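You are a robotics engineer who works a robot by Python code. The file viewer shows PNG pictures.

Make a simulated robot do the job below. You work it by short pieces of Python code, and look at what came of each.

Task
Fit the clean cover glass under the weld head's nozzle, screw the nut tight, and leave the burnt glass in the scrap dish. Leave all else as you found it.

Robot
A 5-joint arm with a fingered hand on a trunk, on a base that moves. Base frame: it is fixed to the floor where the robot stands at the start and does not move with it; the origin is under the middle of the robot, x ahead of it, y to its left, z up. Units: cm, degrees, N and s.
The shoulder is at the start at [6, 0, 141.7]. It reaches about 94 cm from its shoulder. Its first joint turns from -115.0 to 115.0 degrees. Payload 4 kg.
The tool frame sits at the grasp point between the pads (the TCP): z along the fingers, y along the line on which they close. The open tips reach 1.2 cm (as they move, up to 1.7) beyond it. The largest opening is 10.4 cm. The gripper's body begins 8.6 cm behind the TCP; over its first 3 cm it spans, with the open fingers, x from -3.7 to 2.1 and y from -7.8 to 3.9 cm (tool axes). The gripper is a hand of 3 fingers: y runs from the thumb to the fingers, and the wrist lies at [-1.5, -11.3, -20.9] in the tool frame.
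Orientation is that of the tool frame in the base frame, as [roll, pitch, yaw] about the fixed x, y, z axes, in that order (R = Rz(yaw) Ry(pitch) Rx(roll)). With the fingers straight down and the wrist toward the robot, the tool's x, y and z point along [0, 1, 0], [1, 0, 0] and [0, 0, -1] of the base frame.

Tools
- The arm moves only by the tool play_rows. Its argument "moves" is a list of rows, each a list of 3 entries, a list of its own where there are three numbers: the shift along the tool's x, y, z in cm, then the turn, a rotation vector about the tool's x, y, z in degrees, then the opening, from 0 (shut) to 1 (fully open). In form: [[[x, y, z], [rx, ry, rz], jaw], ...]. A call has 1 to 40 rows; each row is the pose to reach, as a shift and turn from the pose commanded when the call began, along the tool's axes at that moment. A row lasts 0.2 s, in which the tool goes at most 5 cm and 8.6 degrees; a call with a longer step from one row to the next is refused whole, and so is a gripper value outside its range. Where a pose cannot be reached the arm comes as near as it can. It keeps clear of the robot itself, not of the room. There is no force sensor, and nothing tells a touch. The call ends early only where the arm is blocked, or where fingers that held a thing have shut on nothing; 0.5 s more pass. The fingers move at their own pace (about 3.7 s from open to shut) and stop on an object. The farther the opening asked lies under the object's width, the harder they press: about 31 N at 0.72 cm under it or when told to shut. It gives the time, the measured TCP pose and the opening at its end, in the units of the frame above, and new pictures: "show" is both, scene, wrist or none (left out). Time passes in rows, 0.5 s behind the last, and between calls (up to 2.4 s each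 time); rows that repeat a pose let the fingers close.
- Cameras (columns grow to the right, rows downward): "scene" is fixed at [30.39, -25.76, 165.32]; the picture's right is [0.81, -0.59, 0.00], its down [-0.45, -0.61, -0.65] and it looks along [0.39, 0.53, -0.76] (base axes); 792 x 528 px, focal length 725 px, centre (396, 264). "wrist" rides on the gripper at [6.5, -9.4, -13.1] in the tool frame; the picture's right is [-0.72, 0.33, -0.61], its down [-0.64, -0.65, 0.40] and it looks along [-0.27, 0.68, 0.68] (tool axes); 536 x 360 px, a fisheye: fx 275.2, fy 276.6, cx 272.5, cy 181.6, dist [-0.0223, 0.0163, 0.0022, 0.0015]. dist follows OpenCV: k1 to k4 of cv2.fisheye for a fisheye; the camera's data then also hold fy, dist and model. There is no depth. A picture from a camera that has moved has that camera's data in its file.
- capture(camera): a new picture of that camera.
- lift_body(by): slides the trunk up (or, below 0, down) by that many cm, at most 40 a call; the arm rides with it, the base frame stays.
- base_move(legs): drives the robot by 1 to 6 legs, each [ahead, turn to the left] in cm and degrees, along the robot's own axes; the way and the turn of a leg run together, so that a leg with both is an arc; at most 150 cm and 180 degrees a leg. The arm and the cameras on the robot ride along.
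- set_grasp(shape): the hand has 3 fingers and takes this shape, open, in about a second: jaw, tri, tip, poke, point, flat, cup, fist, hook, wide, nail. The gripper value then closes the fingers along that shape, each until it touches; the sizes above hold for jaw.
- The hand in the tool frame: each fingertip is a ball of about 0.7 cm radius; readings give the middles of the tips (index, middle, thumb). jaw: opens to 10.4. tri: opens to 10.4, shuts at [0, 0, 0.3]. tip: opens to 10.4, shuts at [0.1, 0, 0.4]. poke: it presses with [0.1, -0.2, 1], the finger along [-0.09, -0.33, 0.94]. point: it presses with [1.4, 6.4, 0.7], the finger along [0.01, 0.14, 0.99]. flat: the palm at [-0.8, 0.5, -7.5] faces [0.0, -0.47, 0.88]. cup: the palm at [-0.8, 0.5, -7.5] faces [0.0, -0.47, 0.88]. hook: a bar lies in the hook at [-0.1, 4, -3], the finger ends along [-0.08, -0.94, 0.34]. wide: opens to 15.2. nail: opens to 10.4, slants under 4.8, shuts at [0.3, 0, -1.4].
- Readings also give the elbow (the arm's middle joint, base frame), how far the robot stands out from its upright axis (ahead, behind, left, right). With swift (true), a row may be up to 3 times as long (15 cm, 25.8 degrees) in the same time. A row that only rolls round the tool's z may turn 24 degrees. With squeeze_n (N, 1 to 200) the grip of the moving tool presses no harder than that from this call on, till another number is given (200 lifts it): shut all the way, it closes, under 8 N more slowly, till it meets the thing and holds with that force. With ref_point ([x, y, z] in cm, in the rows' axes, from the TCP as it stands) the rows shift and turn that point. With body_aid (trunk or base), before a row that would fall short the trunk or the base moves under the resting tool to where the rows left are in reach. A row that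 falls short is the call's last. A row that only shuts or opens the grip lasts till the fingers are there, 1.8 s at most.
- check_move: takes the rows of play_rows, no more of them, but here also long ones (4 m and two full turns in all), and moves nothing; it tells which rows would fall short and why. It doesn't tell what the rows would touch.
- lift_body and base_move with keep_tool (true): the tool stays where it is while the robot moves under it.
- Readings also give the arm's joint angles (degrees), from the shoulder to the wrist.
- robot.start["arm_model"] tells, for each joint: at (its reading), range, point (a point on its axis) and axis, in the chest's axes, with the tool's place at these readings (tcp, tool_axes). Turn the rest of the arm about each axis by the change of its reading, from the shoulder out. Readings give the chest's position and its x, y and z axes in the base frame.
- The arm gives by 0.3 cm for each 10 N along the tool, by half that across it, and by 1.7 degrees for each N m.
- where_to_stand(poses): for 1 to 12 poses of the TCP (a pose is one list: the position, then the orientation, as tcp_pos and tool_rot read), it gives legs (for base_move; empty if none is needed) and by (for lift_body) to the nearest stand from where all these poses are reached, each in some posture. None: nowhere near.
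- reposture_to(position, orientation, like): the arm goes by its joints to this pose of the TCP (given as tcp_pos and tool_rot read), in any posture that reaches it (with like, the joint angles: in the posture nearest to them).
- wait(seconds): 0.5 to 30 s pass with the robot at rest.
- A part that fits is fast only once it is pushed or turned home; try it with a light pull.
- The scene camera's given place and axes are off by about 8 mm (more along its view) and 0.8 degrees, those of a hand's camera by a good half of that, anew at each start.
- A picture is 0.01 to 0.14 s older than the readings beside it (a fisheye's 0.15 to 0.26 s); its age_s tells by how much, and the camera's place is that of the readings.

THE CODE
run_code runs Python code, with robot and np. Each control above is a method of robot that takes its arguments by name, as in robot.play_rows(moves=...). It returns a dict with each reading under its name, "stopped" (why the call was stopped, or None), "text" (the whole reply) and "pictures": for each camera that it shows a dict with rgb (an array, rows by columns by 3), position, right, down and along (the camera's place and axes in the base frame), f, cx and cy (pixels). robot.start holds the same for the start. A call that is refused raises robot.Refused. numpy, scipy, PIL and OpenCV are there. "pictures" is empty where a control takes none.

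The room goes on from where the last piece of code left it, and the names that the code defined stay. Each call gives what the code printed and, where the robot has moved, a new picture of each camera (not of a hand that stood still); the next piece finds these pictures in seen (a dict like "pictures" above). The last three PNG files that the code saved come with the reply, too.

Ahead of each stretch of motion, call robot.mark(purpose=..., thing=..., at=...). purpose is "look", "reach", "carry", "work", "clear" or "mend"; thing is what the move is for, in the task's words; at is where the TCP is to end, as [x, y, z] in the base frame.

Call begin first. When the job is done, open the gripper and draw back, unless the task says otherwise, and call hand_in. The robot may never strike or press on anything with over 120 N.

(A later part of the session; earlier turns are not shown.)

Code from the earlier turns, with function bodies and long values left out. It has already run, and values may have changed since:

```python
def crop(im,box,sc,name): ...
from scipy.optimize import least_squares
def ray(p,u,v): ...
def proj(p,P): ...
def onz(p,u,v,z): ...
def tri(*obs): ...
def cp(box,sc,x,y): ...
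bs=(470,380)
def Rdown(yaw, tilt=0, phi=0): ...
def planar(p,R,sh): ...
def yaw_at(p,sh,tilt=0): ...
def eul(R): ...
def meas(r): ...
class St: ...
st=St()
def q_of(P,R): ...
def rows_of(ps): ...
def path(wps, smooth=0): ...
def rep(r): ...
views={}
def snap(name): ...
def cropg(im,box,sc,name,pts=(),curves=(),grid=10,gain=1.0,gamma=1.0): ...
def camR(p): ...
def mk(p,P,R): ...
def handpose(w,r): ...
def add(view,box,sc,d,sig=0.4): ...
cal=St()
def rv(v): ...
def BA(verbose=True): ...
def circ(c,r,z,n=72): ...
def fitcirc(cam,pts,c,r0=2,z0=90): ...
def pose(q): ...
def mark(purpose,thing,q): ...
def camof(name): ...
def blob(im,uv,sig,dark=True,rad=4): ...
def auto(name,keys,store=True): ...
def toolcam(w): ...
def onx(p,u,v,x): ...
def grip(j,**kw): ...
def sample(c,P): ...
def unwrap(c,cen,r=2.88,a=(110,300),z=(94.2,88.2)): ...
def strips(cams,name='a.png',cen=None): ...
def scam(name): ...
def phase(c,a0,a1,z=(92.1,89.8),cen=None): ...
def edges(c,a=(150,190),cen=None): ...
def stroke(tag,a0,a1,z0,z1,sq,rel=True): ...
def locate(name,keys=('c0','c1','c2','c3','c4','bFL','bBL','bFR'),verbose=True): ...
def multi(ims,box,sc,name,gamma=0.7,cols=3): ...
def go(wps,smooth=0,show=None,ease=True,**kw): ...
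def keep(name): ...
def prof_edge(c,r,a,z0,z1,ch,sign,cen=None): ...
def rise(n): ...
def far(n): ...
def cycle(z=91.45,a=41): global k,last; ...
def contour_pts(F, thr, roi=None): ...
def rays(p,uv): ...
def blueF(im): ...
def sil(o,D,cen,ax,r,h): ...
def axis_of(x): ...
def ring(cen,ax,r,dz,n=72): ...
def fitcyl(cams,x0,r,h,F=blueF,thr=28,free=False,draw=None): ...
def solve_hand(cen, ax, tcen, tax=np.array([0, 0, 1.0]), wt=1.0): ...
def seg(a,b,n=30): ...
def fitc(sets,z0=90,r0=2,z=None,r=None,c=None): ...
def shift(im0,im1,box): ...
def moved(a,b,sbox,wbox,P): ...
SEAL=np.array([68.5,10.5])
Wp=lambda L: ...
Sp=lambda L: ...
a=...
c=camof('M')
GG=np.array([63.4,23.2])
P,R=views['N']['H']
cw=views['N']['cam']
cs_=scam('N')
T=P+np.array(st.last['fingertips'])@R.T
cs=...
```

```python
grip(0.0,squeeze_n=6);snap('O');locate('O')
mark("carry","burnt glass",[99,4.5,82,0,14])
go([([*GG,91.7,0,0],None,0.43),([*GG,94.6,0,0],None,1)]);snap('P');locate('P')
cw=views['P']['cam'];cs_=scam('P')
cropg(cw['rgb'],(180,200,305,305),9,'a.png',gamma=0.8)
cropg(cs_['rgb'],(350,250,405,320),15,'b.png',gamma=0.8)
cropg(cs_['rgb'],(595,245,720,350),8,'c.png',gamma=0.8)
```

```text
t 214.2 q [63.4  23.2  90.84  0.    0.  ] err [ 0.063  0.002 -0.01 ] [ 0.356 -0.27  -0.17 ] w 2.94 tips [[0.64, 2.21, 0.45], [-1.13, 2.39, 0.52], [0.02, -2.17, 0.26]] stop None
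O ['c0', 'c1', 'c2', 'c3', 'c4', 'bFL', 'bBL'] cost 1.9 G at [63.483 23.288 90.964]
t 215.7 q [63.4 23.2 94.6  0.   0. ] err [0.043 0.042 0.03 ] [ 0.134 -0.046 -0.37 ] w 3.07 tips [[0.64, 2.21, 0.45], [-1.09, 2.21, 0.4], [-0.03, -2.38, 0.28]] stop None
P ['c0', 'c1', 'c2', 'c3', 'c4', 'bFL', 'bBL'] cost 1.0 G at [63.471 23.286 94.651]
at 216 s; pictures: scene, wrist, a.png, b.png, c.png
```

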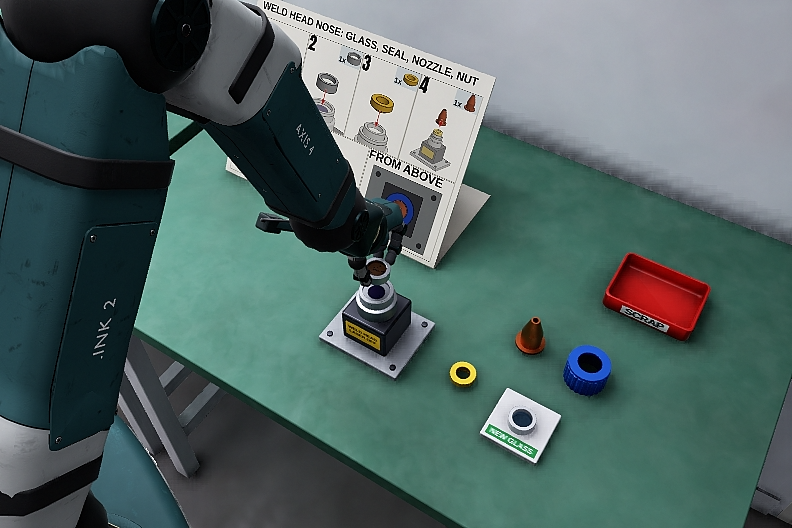

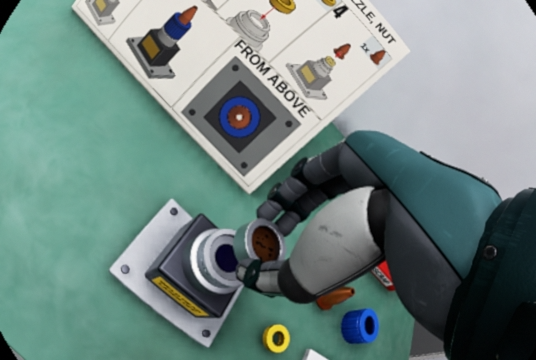

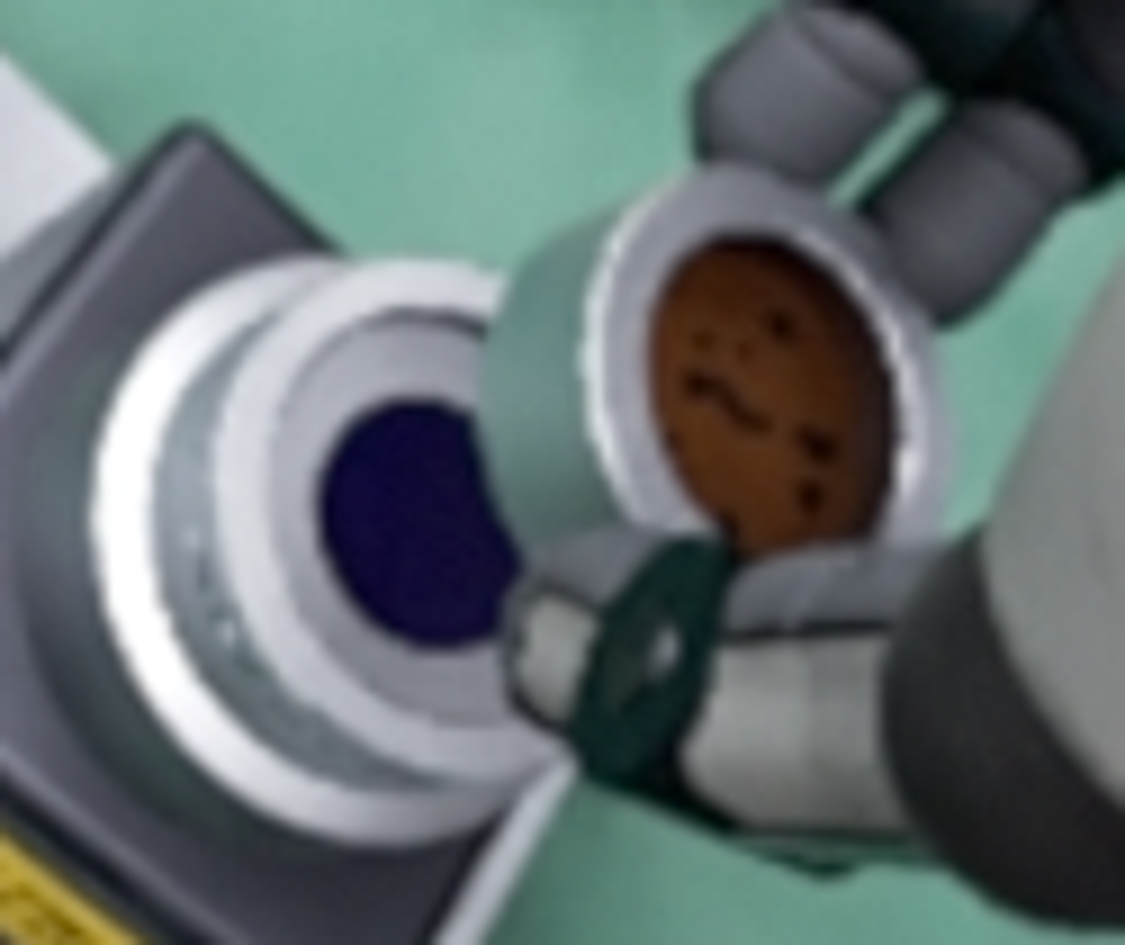

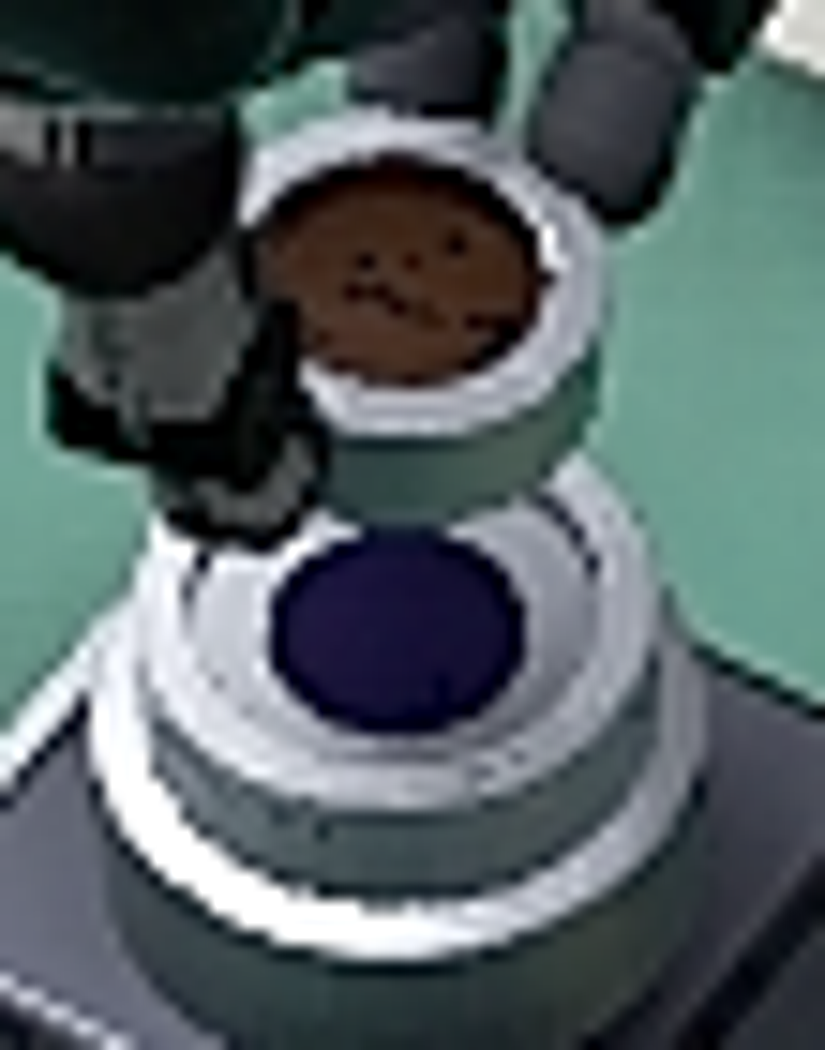

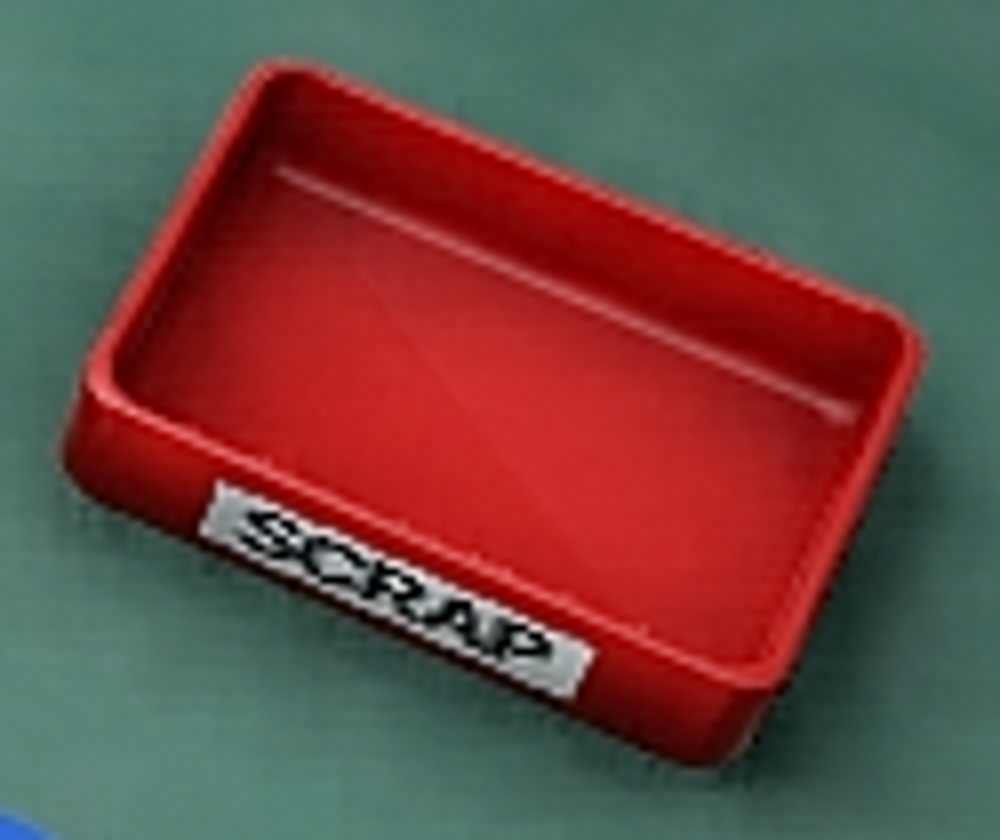

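```python
print('seat rim',fitc([(cw,Wp([(480,312),(410,305),(330,340),(280,410),(270,480),(295,590),(360,680),(430,720),(490,722)])),(cs_,Sp([(205,548),(182,610),(205,680),(290,745),(390,763),(500,738),(580,670),(603,590),(585,530),(545,490)]))],90))
print('lens',fitc([(cw,Wp([(470,410),(410,398),(350,425),(318,500),(340,580),(400,638),(460,648),(500,630)])),(cs_,Sp([(340,540),(290,578),(268,635),(300,702),(395,737),(490,700),(527,630),(500,565),(460,537)]))],90))
Dp=lambda L:[cp((595,245),8,*p) for p in L]
print(tri((cal.S,*Dp([(218,480)])[0]),(cal.cams['1'],*cp((10,20),7,362,224))),tri((cal.S,*Dp([(597,647)])[0]),(cal.cams['1'],*cp((10,20),7,560,290))))
print(tri((cal.S,*Dp([(272,64)])[0]),(cal.cams['1'],*cp((10,20),7,280,62)),(camof('z2'),327,88)))
DR=np.array([onz(cal.S,*p,83.1) for p in Dp([(265,42),(938,332),(768,700),(78,388)])]);print(DR,DR.mean(0))
for p in ([99.8,4.6,82.0,0,0],[99.8,4.6,82.0,0,8],[99.8,4.6,82.0,0,12],[99.8,4.6,82.0,0,16]):
    print(p,robot.check_move(moves=rows_of([(*pose(p),0)]))['text'])
```

```text
seat rim [63.617 23.232 90.184  1.869  0.034]
lens [63.654 23.219 89.685  1.16   0.017]
(array([93.824,  4.872, 82.686]), [0.06, 0.06]) (array([96.323, -1.684, 82.787]), [0.01, 0.01])
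(array([101.64 ,  10.739,  83.25 ]), [0.02, 0.14, 0.16])
[[102.094  11.292  83.1  ]
 [106.636  -0.84   83.1  ]
 [ 97.573  -4.302  83.1  ]
 [ 93.021   7.596  83.1  ]] [99.831  3.436 83.1  ]
[99.8, 4.6, 82.0, 0, 0] would fall short: row 1 (row 1: the arm is stretched; short by 1.0 cm and 1.0 degrees; the last pose is in reach with the trunk moved by -5.0 cm; with body_aid the robot looks for a place from which the rows are in reach)
fingertips at the last pose, as now bent (base frame): [[101.9, 5.3, 82.0], [102.0, 3.6, 82.0], [97.5, 4.6, 82.1]]
[99.8, 4.6, 82.0, 0, 8] every row is in reach
fingertips at the last pose, as now bent (base frame): [[101.9, 5.3, 82.3], [102.0, 3.6, 82.3], [97.5, 4.6, 81.8]]
[99.8, 4.6, 82.0, 0, 12] every row is in reach
fingertips at the last pose, as now bent (base frame): [[101.9, 5.3, 82.4], [102.0, 3.6, 82.4], [97.5, 4.6, 81.6]]
[99.8, 4.6, 82.0, 0, 16] every row is in reach
fingertips at the last pose, as now bent (base frame): [[101.9, 5.3, 82.6], [101.9, 3.6, 82.6], [97.5, 4.6, 81.4]]
at 216 s; pictures: scene, wrist
```

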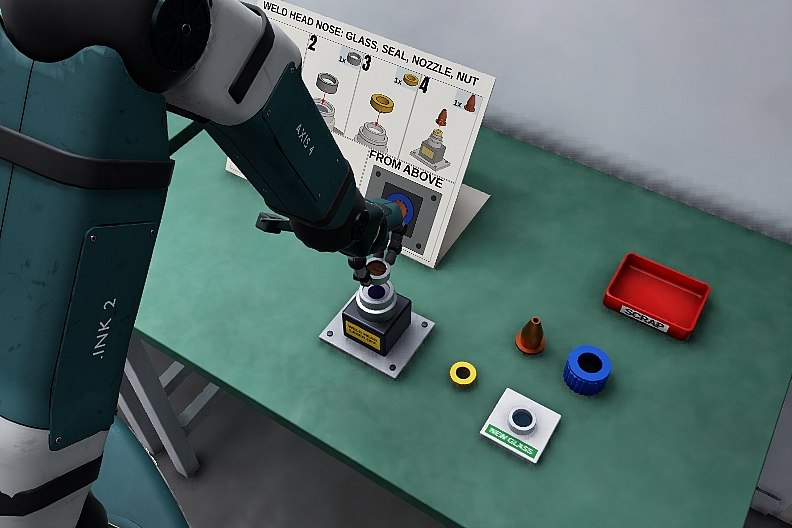

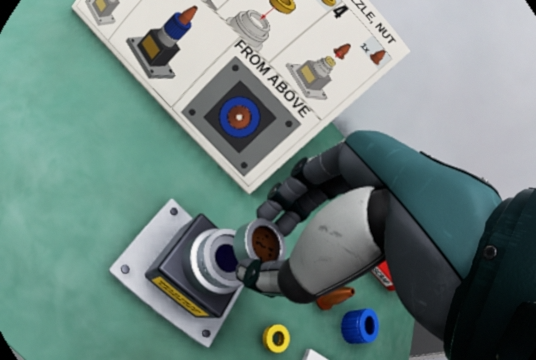

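```python
def fit3(sets,x0,free_r=False,prior=0.002):
    # sets: (cam, uv, radius, dz along axis)
    data=[(cam['position'],rays(cam,np.array(uv,float)),r_,dz) for cam,uv,r_,dz in sets]
    def f(x):
        ax=axis_of(x[3:5]);out=[]
        for o,D,r_,dz in data:
            c0=x[:3]+ax*dz;Q=o+D*(((c0-o)@ax)/(D@ax))[:,None];out.append(np.linalg.norm(Q-c0,axis=1)-r_-x[5])
        return np.concatenate(out+[[x[5]*(0.01 if free_r else 10)],x[3:5]*prior])
    o=least_squares(f,np.r_[x0,0,0,0],loss='soft_l1',f_scale=0.04,x_scale=[1,1,1,20,20,1]);return np.r_[o.x,np.sqrt(np.mean(o.fun**2))]
print(fit3([(cw,Wp([(740,233),(680,258),(647,345),(665,440),(720,525),(880,525),(898,440),(875,340),(810,260)]),1.25,0),(cs_,Sp([(255,225),(310,175),(400,153),(490,175),(540,235),(545,295),(495,360),(400,388),(310,370)]),1.25,0),(cw,Wp([(500,280),(478,350),(482,460),(515,555)]),1.76,-1.5),(cs_,Sp([(330,512),(410,527),(500,505),(570,450),(600,395)]),1.76,-1.5)],[63.6,23.2,94.8]))
DI=np.array([99.7,3.44])
go([([67,21,95.3,0,0],None,2.2),([85,11,94,0,3],None,4),([97,4.5,90,0,6],None,3.5),([*DI,86.5,0,7],None,2.2),([*DI,83.2,0,7],None,1.2)],smooth=1);snap('Q');print(st.last['joint angles'],st.last['chest position'])
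cropg(views['Q']['w']['rgb'],(150,130,350,340),5,'a.png',gamma=0.8)
cropg(views['Q']['s']['rgb'],(595,235,720,350),8,'c.png',gamma=0.8)
```

```text
[63.775 23.176 94.686  1.055 -4.934 -0.001  0.06 ]
t 220.0 q [99.7   3.44 83.2   0.    7.  ] err [-0.118 -0.079  0.032] [ 0.003 -0.1   -0.117] w 2.92 tips [[0.64, 2.21, 0.45], [-1.14, 2.23, 0.58], [0.19, -2.17, 0.3]] stop None
[-1.6, 85.2, 0.0, 37.2, 0.0, 13.5, 0.1] [13.75, -0.01, 119.81]
at 220 s; pictures: scene, wrist, a.png, c.png
```

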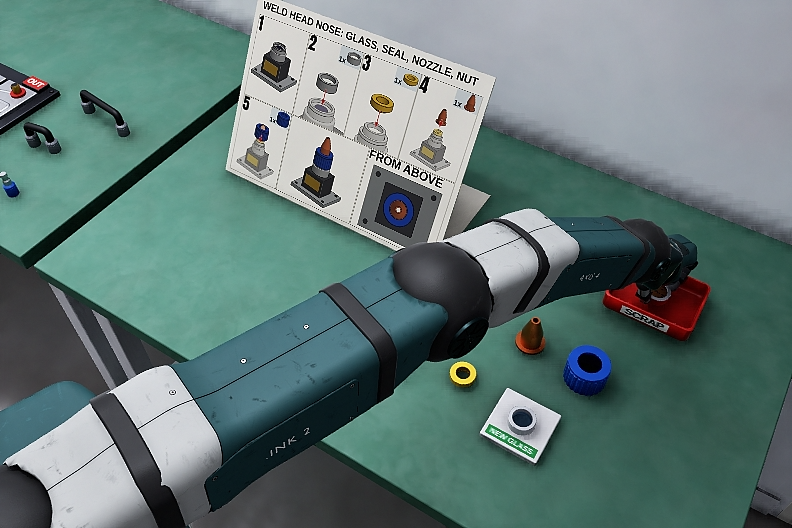

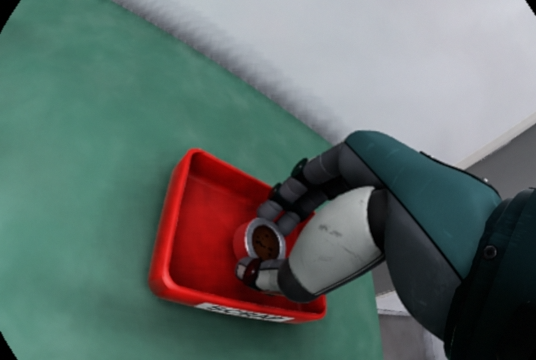

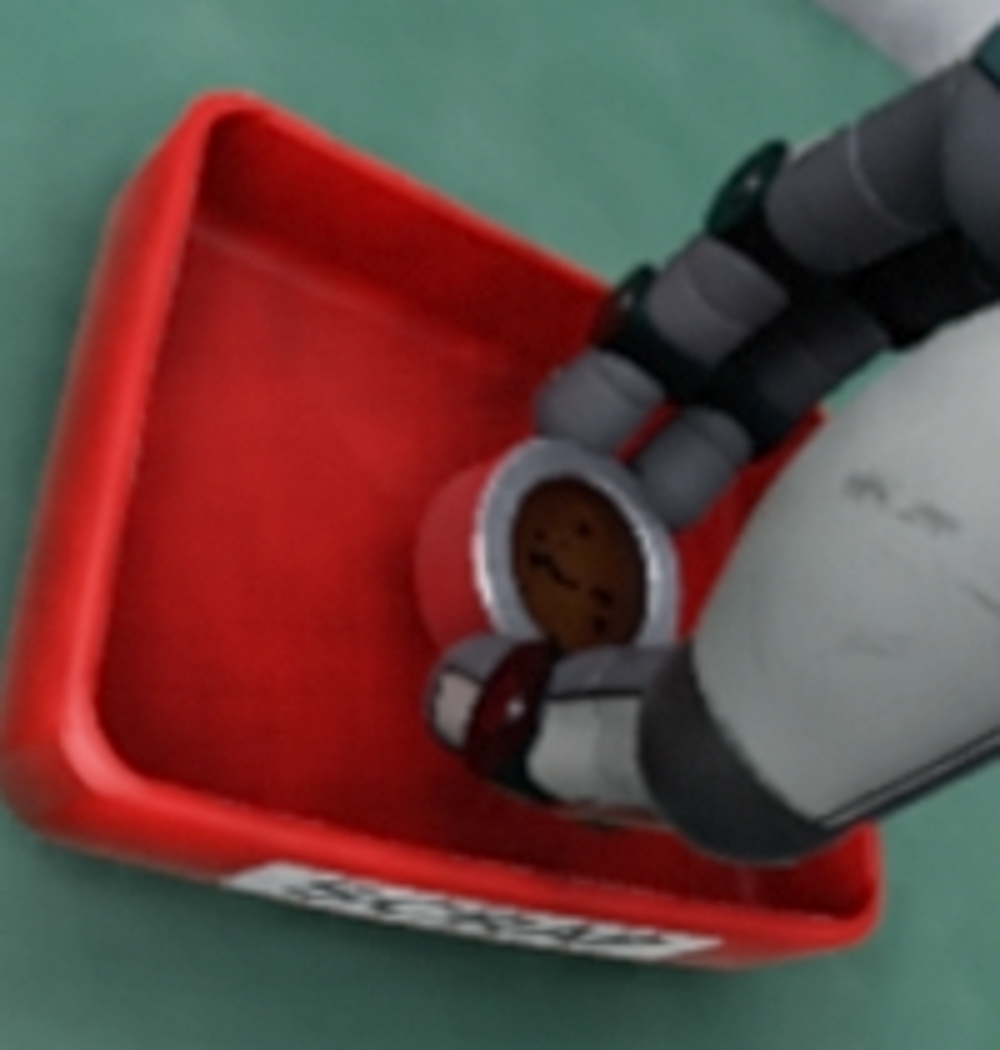

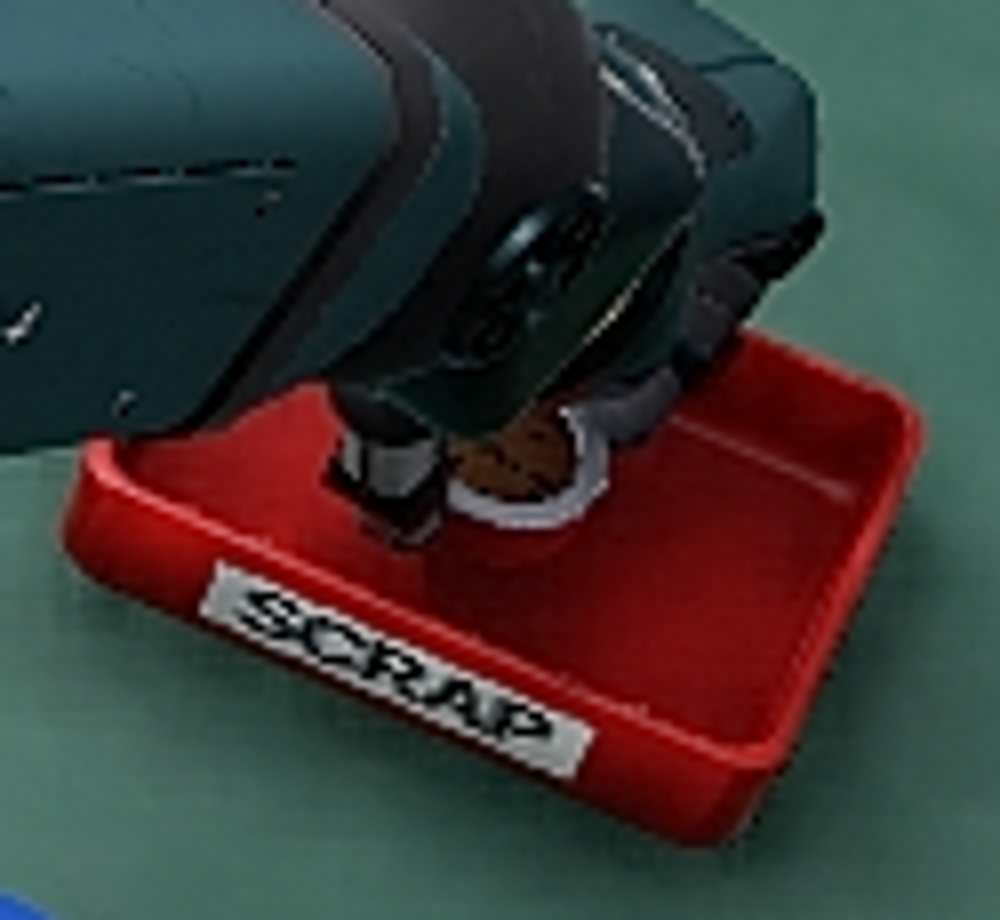

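```python
c=camof('Q');nrm=np.array([0.934,0.358])
print([round(float((onz(c,*cp((150,130),5,*p),83.1)[:2]-DI)@nrm),2) for p in[(300,812),(650,885),(400,190),(560,295)]])
go([([*DI,82.1,0,6],None,0.45)]);snap('R')
mark("clear","burnt glass",[*DI,87,0,6])
grip(0.39);snap('R2')
multi([views[n]['w']['rgb'] for n in['Q','R','R2']],(215,195,305,295),4,'b.png',gamma=0.7)
cM=camof('M')
ng=fitc([(cM,[cp((295,270),10,*p) for p in[(690,290),(645,325),(627,420),(645,530),(705,605),(760,565),(787,470),(775,375),(735,305)]]),(cal.S,[cp(bs,9,*p) for p in[(470,257),(400,280),(377,335),(405,400),(475,425),(545,398),(567,345),(540,282)]])],82.4);print(ng)
print(fitc([(cM,[cp((295,270),10,*p) for p in[(690,290),(645,325),(627,420),(645,530),(705,605),(760,565),(787,470),(775,375),(735,305)]]),(camof('z2'),[cp((0,215),6,*p) for p in[(470,868),(520,805),(620,762),(700,775),(760,822),(785,865)]])],82.4))
```

```text
[-4.13, -4.11, 4.92, 4.52]
t 221.1 q [99.7   3.44 82.1   0.    6.  ] err [-0.043 -0.029  0.042] [ 0.102 -0.098 -0.217] w 2.9 tips [[0.64, 2.21, 0.45], [-1.14, 2.23, 0.58], [0.19, -2.17, 0.3]] stop None
t 222.2 q [99.7   3.44 82.1   0.    6.  ] err [-0.043 -0.039  0.062] [ 0.102 -0.098 -0.217] w 3.99 tips [[0.67, 2.82, 0.36], [-1.11, 2.86, 0.43], [-0.06, -2.79, 0.36]] stop None
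[69.935  0.066 82.486  1.298  0.076]
[70.051 -0.066 82.37   1.274  0.046]
at 222 s; pictures: scene, wrist, b.png
```

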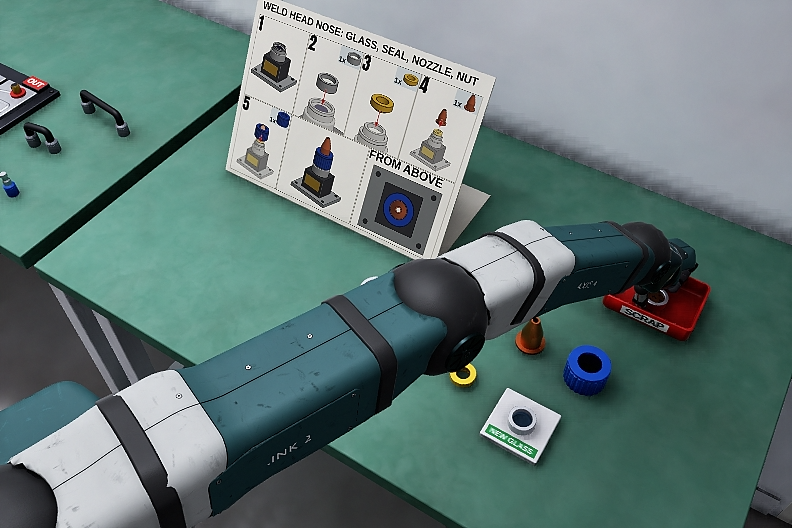

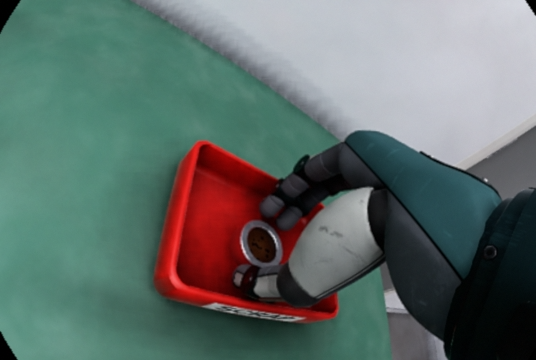

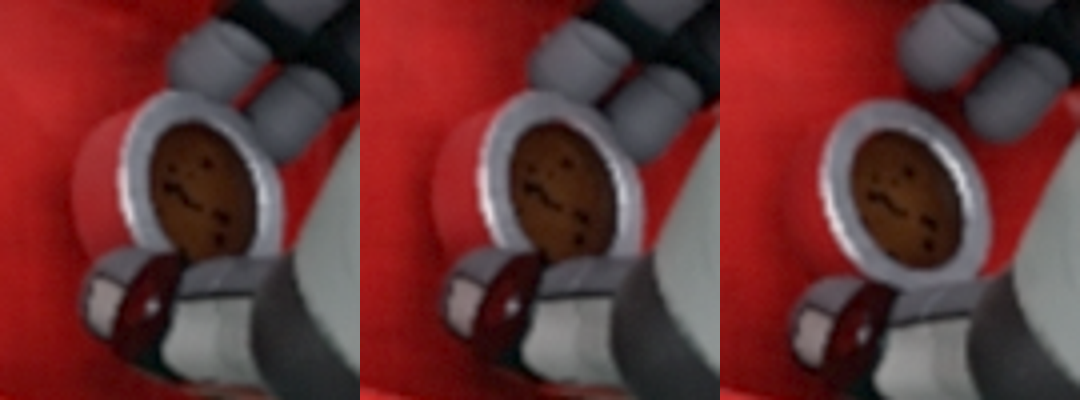

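```python
NG=np.array([69.92,0.1])
mark("reach","clean cover glass",[*NG,82.0,0])
go([([*DI,87.5,0,5],None,2.2),([92,2.5,90,0,3],0.42,3.5),([73,0.4,89.5,0,0],0.48,4),([*NG,85.5,0,0],None,2.5),([*NG,82.0,0,0],0.46,1.2)],smooth=1);snap('S1')
c=camof('S1');tc=toolcam(c)
cropg(c['rgb'],(180,160,330,320),6,'a.png',gamma=1,curves=[proj(c,circ((70,0),1.25,82.4)),proj(tc,circ((-0.24,0.1),1.25,-0.06))],pts=[proj(c,cal.X[k]) for k in('gBL','gBR','gFL')])
```

```text
t 226.1 q [69.92  0.1  82.    0.    0.  ] err [0.087 0.04  0.05 ] [-0.002 -0.1   -0.016] w 4.76 tips [[0.65, 3.16, 0.48], [-1.09, 3.18, 0.4], [0.0, -3.19, 0.27]] stop None
at 226 s; pictures: scene, wrist, a.png
```

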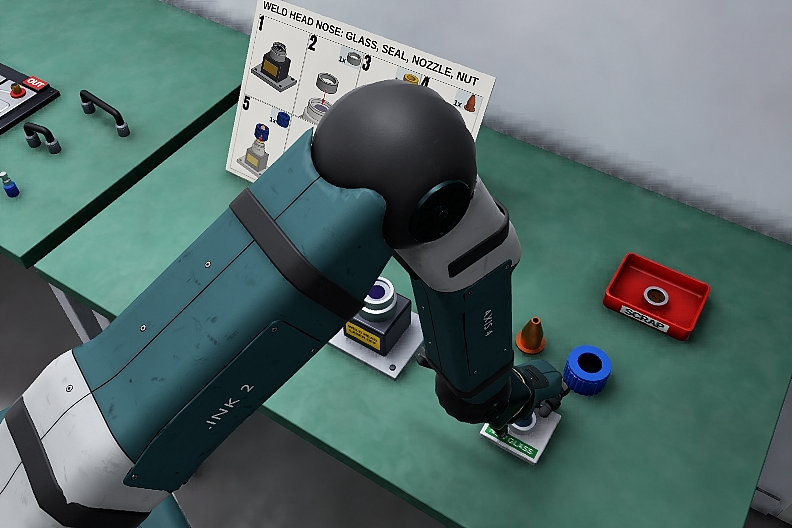

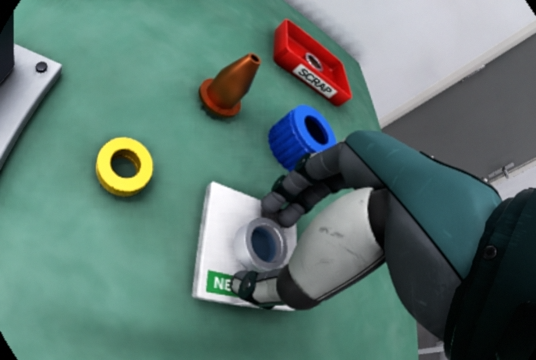

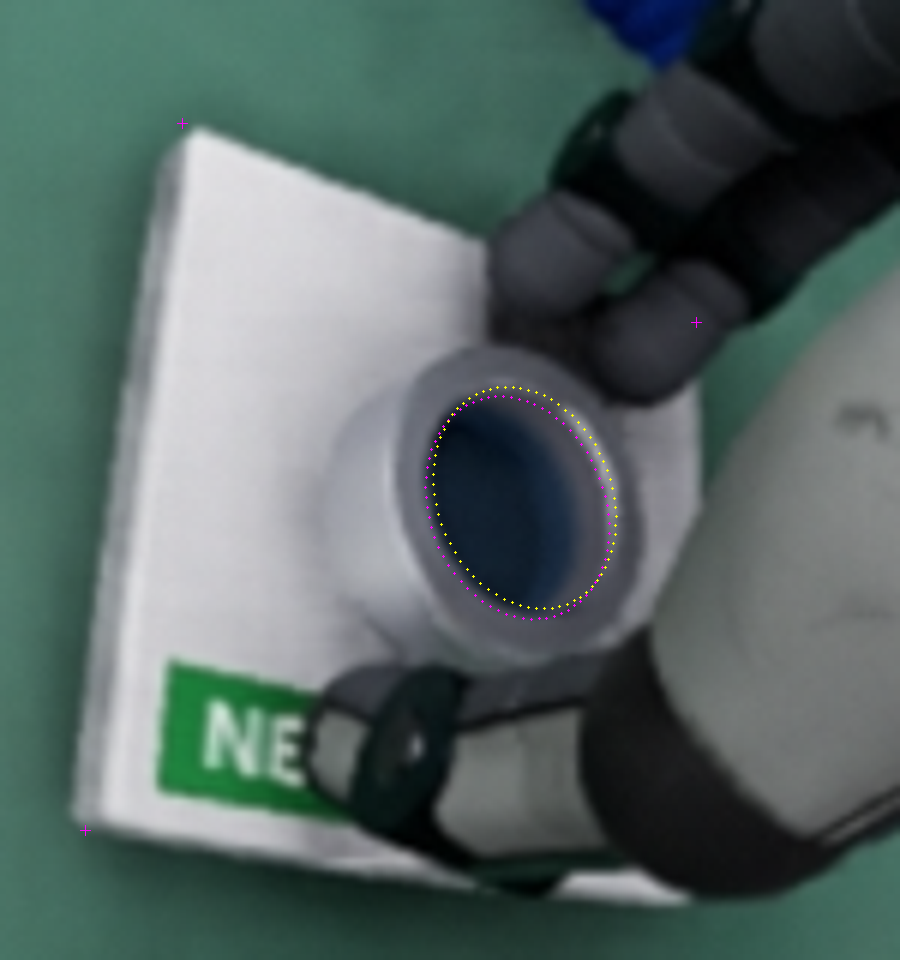

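```python
grip(0.0,squeeze_n=7);snap('S2')
assert 2.6<st.last['gripper_width']<3.5
SE=np.array([63.62,23.23]);GP=np.array([63.42,23.21])
mark("carry","clean cover glass",[*GP,90.8,0])
go([([*NG,83.2,0,0],None,0.6),([*NG,88,0,0],None,2.4),([68.5,6,94,0,0],None,3.5),([64.2,20.5,95,0,0],None,3.5),([*GP,93.6,0,0],None,1.6),([*GP,91.8,0,0],None,0.9)],smooth=1);snap('T');locate('T')
cw=views['T']['cam'];cs_=scam('T')
cs=[circ(SE,1.87,90.15),circ(SE,2.3,90.13),circ((63.59,23.22),2.8,88.55)]
cropg(cw['rgb'],(190,200,305,300),9,'a.png',gamma=0.8,curves=[proj(cw,c)[::2] for c in cs])
cropg(cs_['rgb'],(350,255,405,320),15,'b.png',gamma=0.8,curves=[proj(cs_,c)[::2] for c in cs])
```

```text
t 227.7 q [69.92  0.1  82.    0.    0.  ] err [0.087 0.03  0.08 ] [-0.002 -0.1   -0.016] w 2.73 tips [[0.55, 1.89, 0.36], [-1.07, 1.92, 0.4], [0.06, -2.41, 0.35]] stop None
t 231.4 q [63.42 23.21 91.8   0.    0.  ] err [-0.097 -0.108  0.21 ] [ 0.135  0.178 -0.369] w 2.65 tips [[0.55, 1.89, 0.36], [-1.28, 2.03, 0.44], [0.08, -2.3, 0.3]] stop None
T ['c0', 'c1', 'c2', 'c3', 'c4', 'bFL', 'bBL'] cost 2.2 G at [63.409 23.205 92.122]
at 231 s; pictures: scene, wrist, a.png, b.png
```

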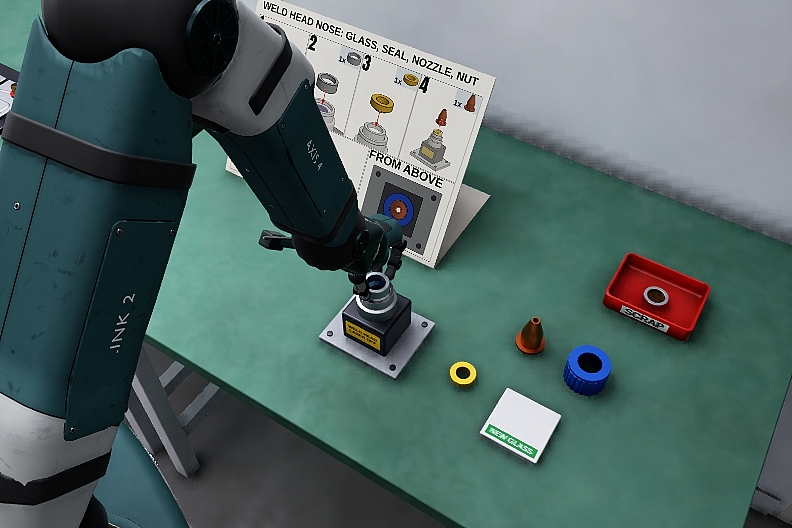

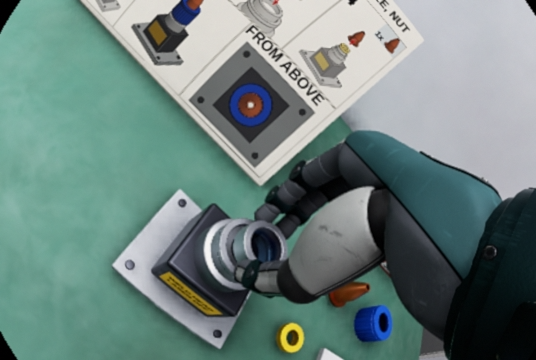

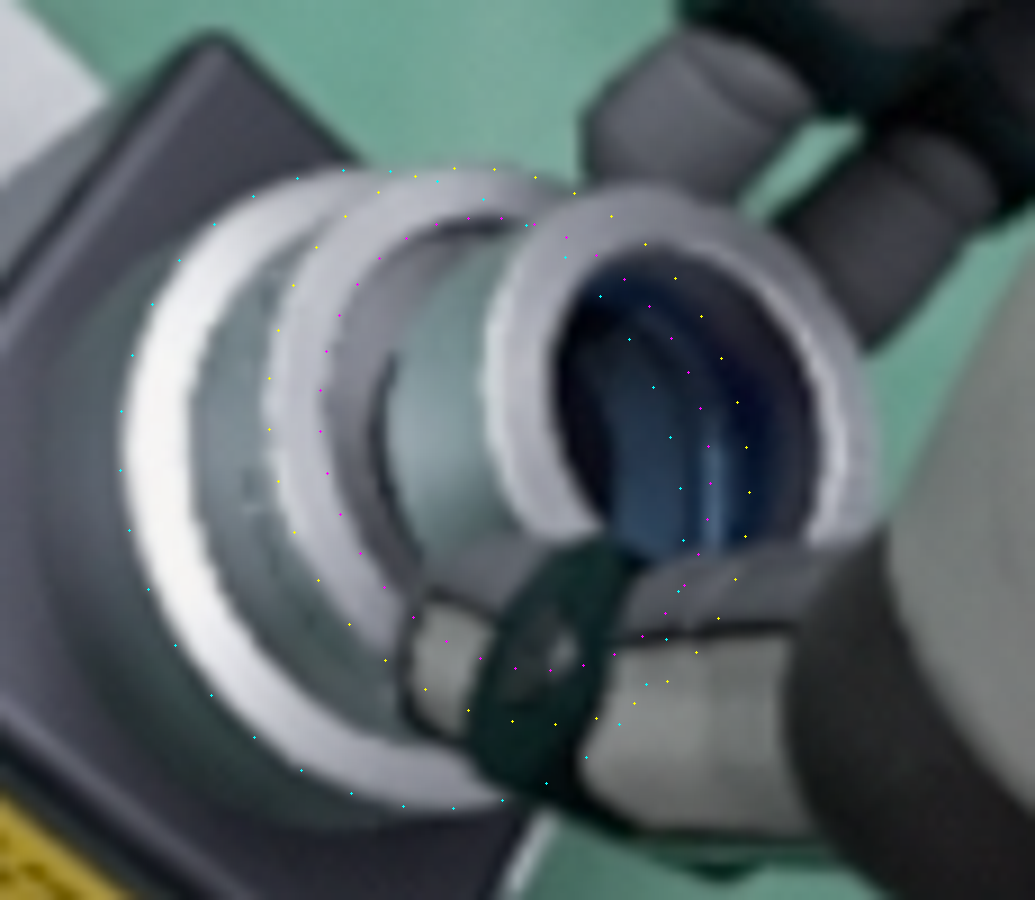

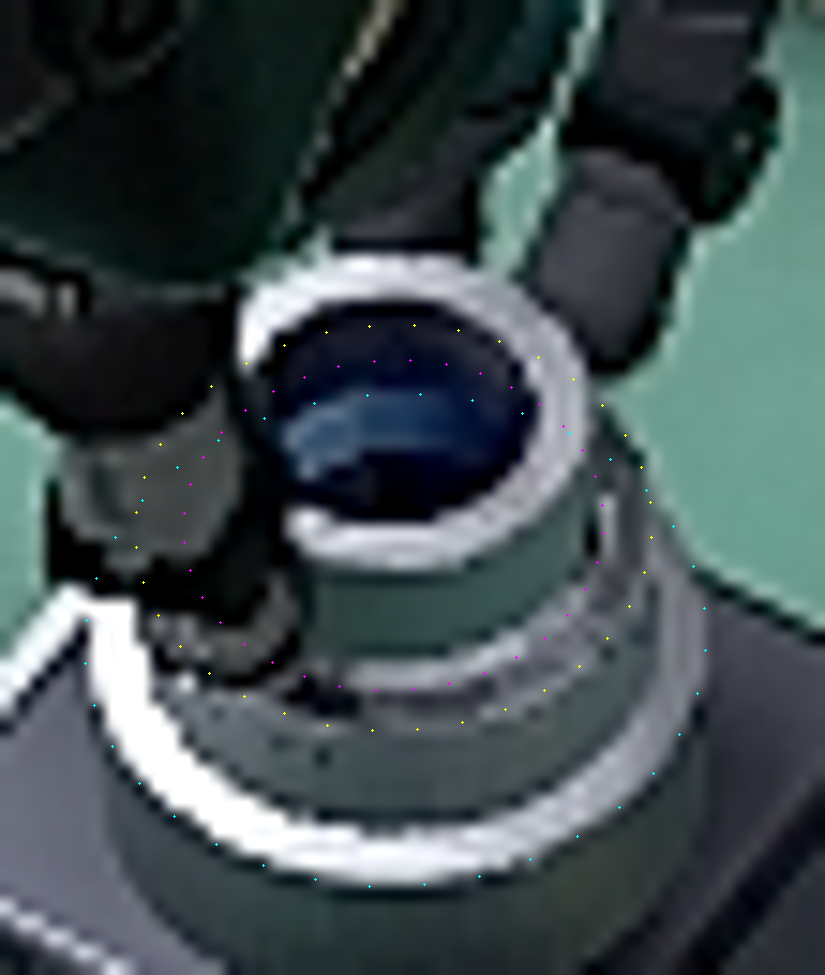

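```python
Wp=lambda L:[cp((190,200),9,*p) for p in L];Sp=lambda L:[cp((350,255),15,*p) for p in L]
sets=[(cw,Wp([(655,247),(595,268),(560,320),(552,390),(568,465),(605,525),(810,535),(820,455),(802,365),(760,300),(710,262)]),1.26,0),
(cs_,Sp([(255,368),(310,318),(395,298),(480,318),(530,372),(535,430),(490,495),(395,523),(310,505)]),1.26,0),
(cw,Wp([(640,182),(560,200),(505,265),(478,370),(490,470),(520,530),(878,520),(875,420),(845,330),(780,240),(715,198)]),1.76,0),
(cs_,Sp([(260,295),(330,260),(400,253),(490,272),(560,330),(590,410),(565,490),(490,552),(395,570),(305,553)]),1.76,0),
(cw,Wp([(398,350),(386,420),(395,490),(420,550)]),1.76,-1.5),(cs_,Sp([(315,648),(400,660),(490,640),(560,590)]),1.76,-1.5)]
x=fit3(sets,[63.6,23.2,92.3]);print(x,'bottom',x[:3]-1.5*axis_of(x[3:5]))
print(fit3(sets[:2],[63.6,23.2,92.3],True));print(fit3(sets[2:4],[63.6,23.2,92.3],True))
print('neck',fitc([(cw,Wp([(470,165),(390,183),(320,240),(280,330),(270,430),(290,540),(345,625)])),(cs_,Sp([(250,700),(330,727),(420,731),(510,712),(590,660),(645,580),(650,510),(625,440)]))],90))
print('shoulder',fitc([(cw,Wp([(350,168),(260,192),(180,262),(133,360),(122,470),(150,590),(215,697),(300,770),(410,808),(490,805)])),(cs_,Sp([(87,620),(92,700),(135,785),(240,855),(390,886),(540,855),(650,780),(705,660)]))],89))
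P,R=views['T']['H'];print(R.T@(x[:3]-P))
multi([views[n]['w']['rgb'] for n in['S1','S2','T']],(215,195,305,295),4,'b.png',gamma=0.8)
```

```text
[63.501 22.946 92.217 -2.933 -0.157 -0.002  0.063] bottom [63.578 22.95  90.719]
[63.483 22.92  92.25   2.827 -0.681  0.032  0.044]
[63.496 22.937 92.209 -1.248  1.617  0.042  0.055]
neck [63.617 23.231 90.111  2.308  0.02 ]
shoulder [63.593 23.214 88.575  2.809  0.013]
[-0.393 -0.031  0.224]
at 231 s; pictures: b.png
```

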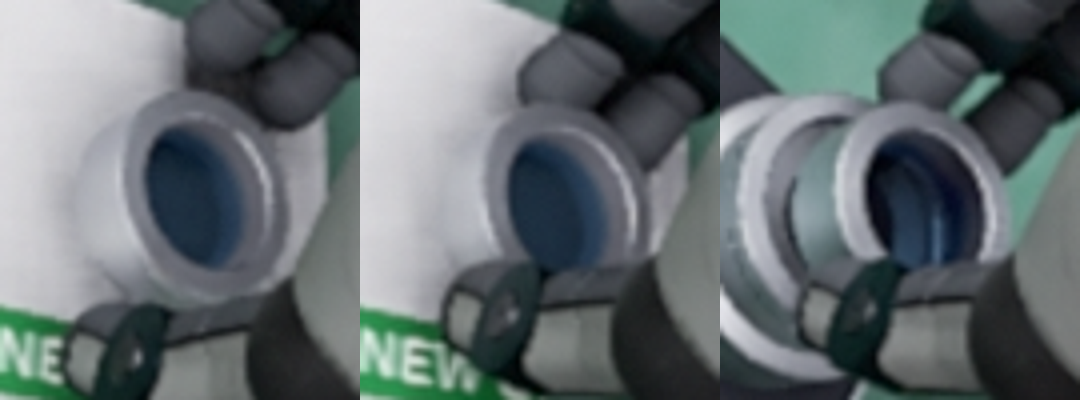

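```python
GP=GP+[0.09,0.27]
go([([*GP,91.42,0,0],None,0.3)]);snap('U');locate('U')
def refine(sets0,name0,name1,sbox,wbox):
    # carry picked points into a new view by the part's image shift
    ds=shift(views[name0]['s']['rgb'],views[name1]['s']['rgb'],sbox);dw=shift(views[name0]['w']['rgb'],views[name1]['w']['rgb'],wbox);print('shift',ds,dw)
    return [((views[name1]['cam'],np.array(uv)+dw) if 'model' in c else (scam(name1),np.array(uv)+ds))+(r_,dz) for c,uv,r_,dz in sets0]
x=fit3(refine(sets,'T','U',(368,271,390,294),(243,218,290,260)),[63.6,23.2,92]);print(x,'bottom',x[:3]-1.5*axis_of(x[3:5]))
cw=views['U']['cam'];cs_=scam('U')
cs=[circ(SE,1.87,90.15),circ(SE,2.3,90.13),circ(SE,1.78,x[2]),circ(SE,1.78,x[2]-1.5)]
cropg(cw['rgb'],(190,200,305,300),9,'a.png',gamma=0.8,curves=[proj(cw,c)[::2] for c in cs])
cropg(cs_['rgb'],(350,255,405,320),15,'b.png',gamma=0.8,curves=[proj(cs_,c)[::2] for c in cs])
```

```text
t 232.3 q [63.51 23.48 91.42  0.    0.  ] err [-0.026  0.013  0.08 ] [ 0.089  0.045 -0.202] w 2.65 tips [[0.55, 1.89, 0.36], [-1.28, 2.03, 0.44], [0.08, -2.3, 0.3]] stop None
U ['c0', 'c1', 'c2', 'c3', 'c4', 'bFL', 'bBL'] cost 1.7 G at [63.559 23.442 91.606]
shift [0.071 0.023] [ 0.027 -0.093]
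[63.653 23.224 91.768 -1.521 -0.169 -0.001  0.05 ] bottom [63.693 23.228 90.268]
at 232 s; pictures: scene, wrist, a.png, b.png
```

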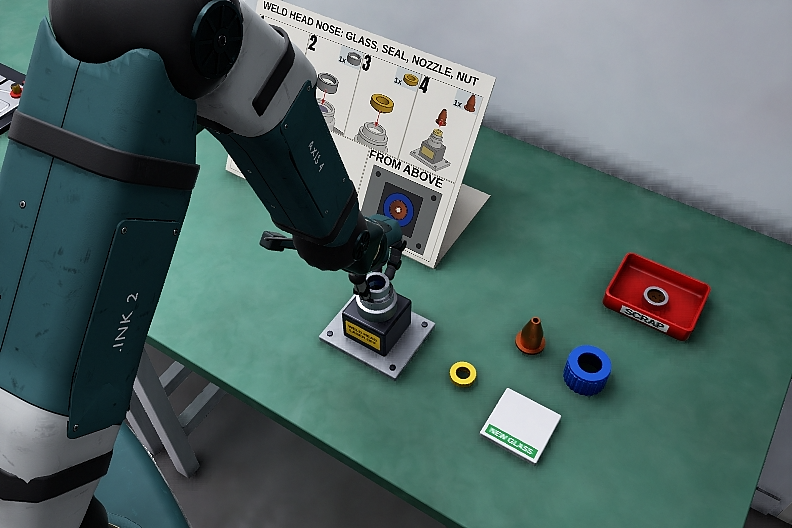

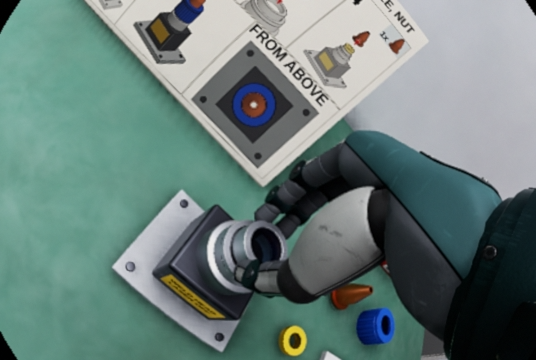

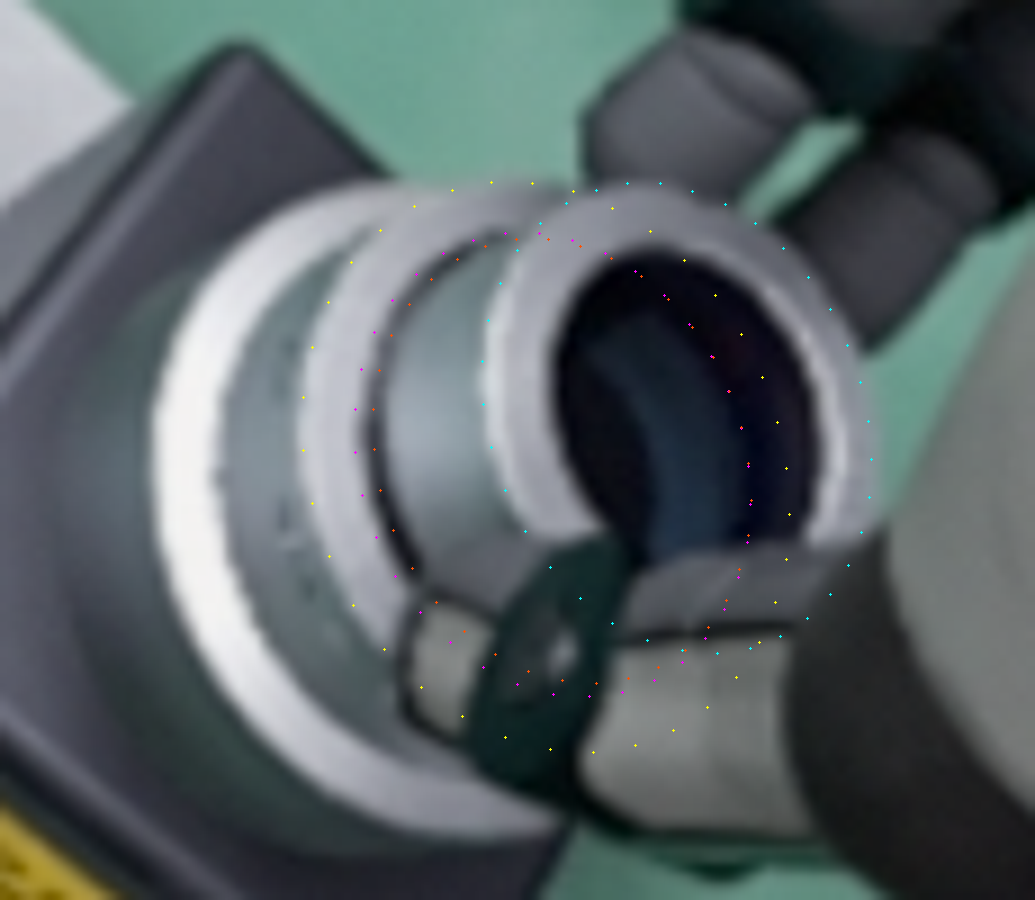

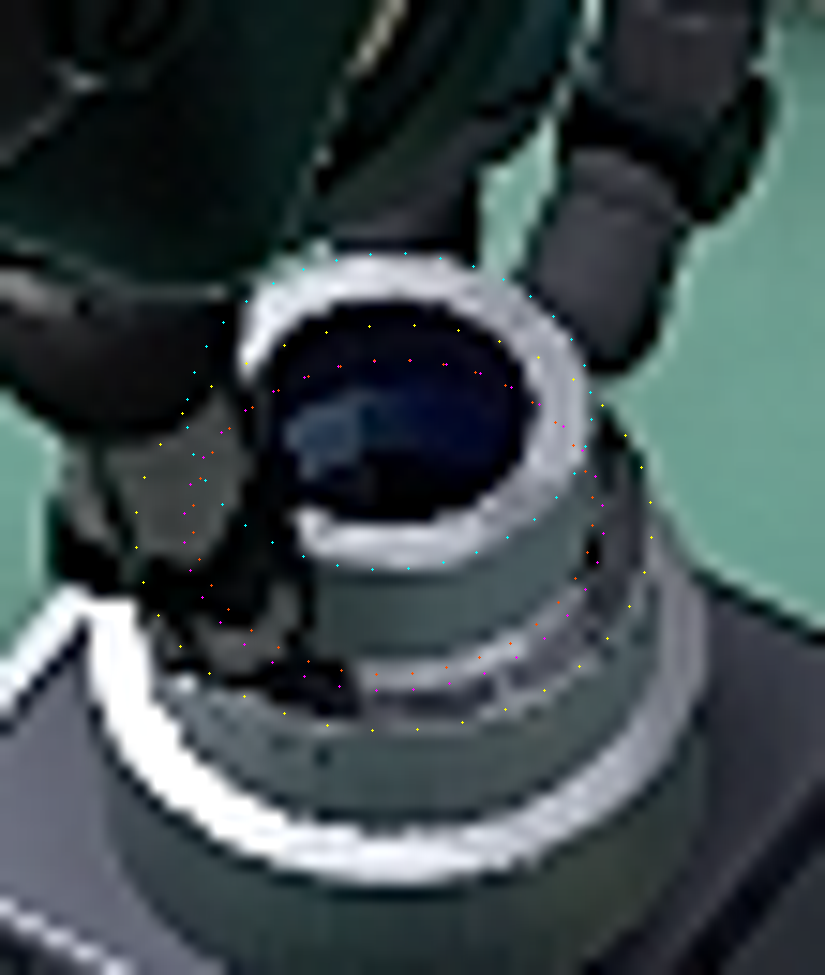

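```python
GP=GP+[-0.03,0]
go([([*GP,90.74,0,0],None,0.25)]);snap('V');locate('V')
x=fit3(refine(sets[:4],'T','V',(368,271,390,288),(243,218,290,260)),[63.6,23.2,91.2]);print(x)
cw=views['V']['cam'];cs_=scam('V')
cs=[circ(SE,1.87,90.15),circ(SE,2.3,90.13),circ(SE,1.78,91.1)]
cropg(cw['rgb'],(190,200,305,300),9,'a.png',gamma=0.8,curves=[proj(cw,c)[::2] for c in cs])
cropg(cs_['rgb'],(350,255,405,320),15,'b.png',gamma=0.8,curves=[proj(cs_,c)[::2] for c in cs])
```

```text
t 233.3 q [63.48 23.48 90.74  0.    0.  ] err [0.064 0.023 0.27 ] [ 0.402 -0.135 -0.218] w 2.71 tips [[0.7, 1.75, 0.39], [-1.09, 1.93, 0.48], [-0.05, -2.39, 0.27]] stop None
V ['c0', 'c1', 'c2', 'c3', 'c4', 'bFL', 'bBL'] cost 2.2 G at [63.509 23.469 91.143]
shift [0.075 2.153] [1.139 0.027]
[63.634 23.209 91.334 -1.607 -0.196  0.003  0.042]
at 233 s; pictures: scene, wrist, a.png, b.png
```

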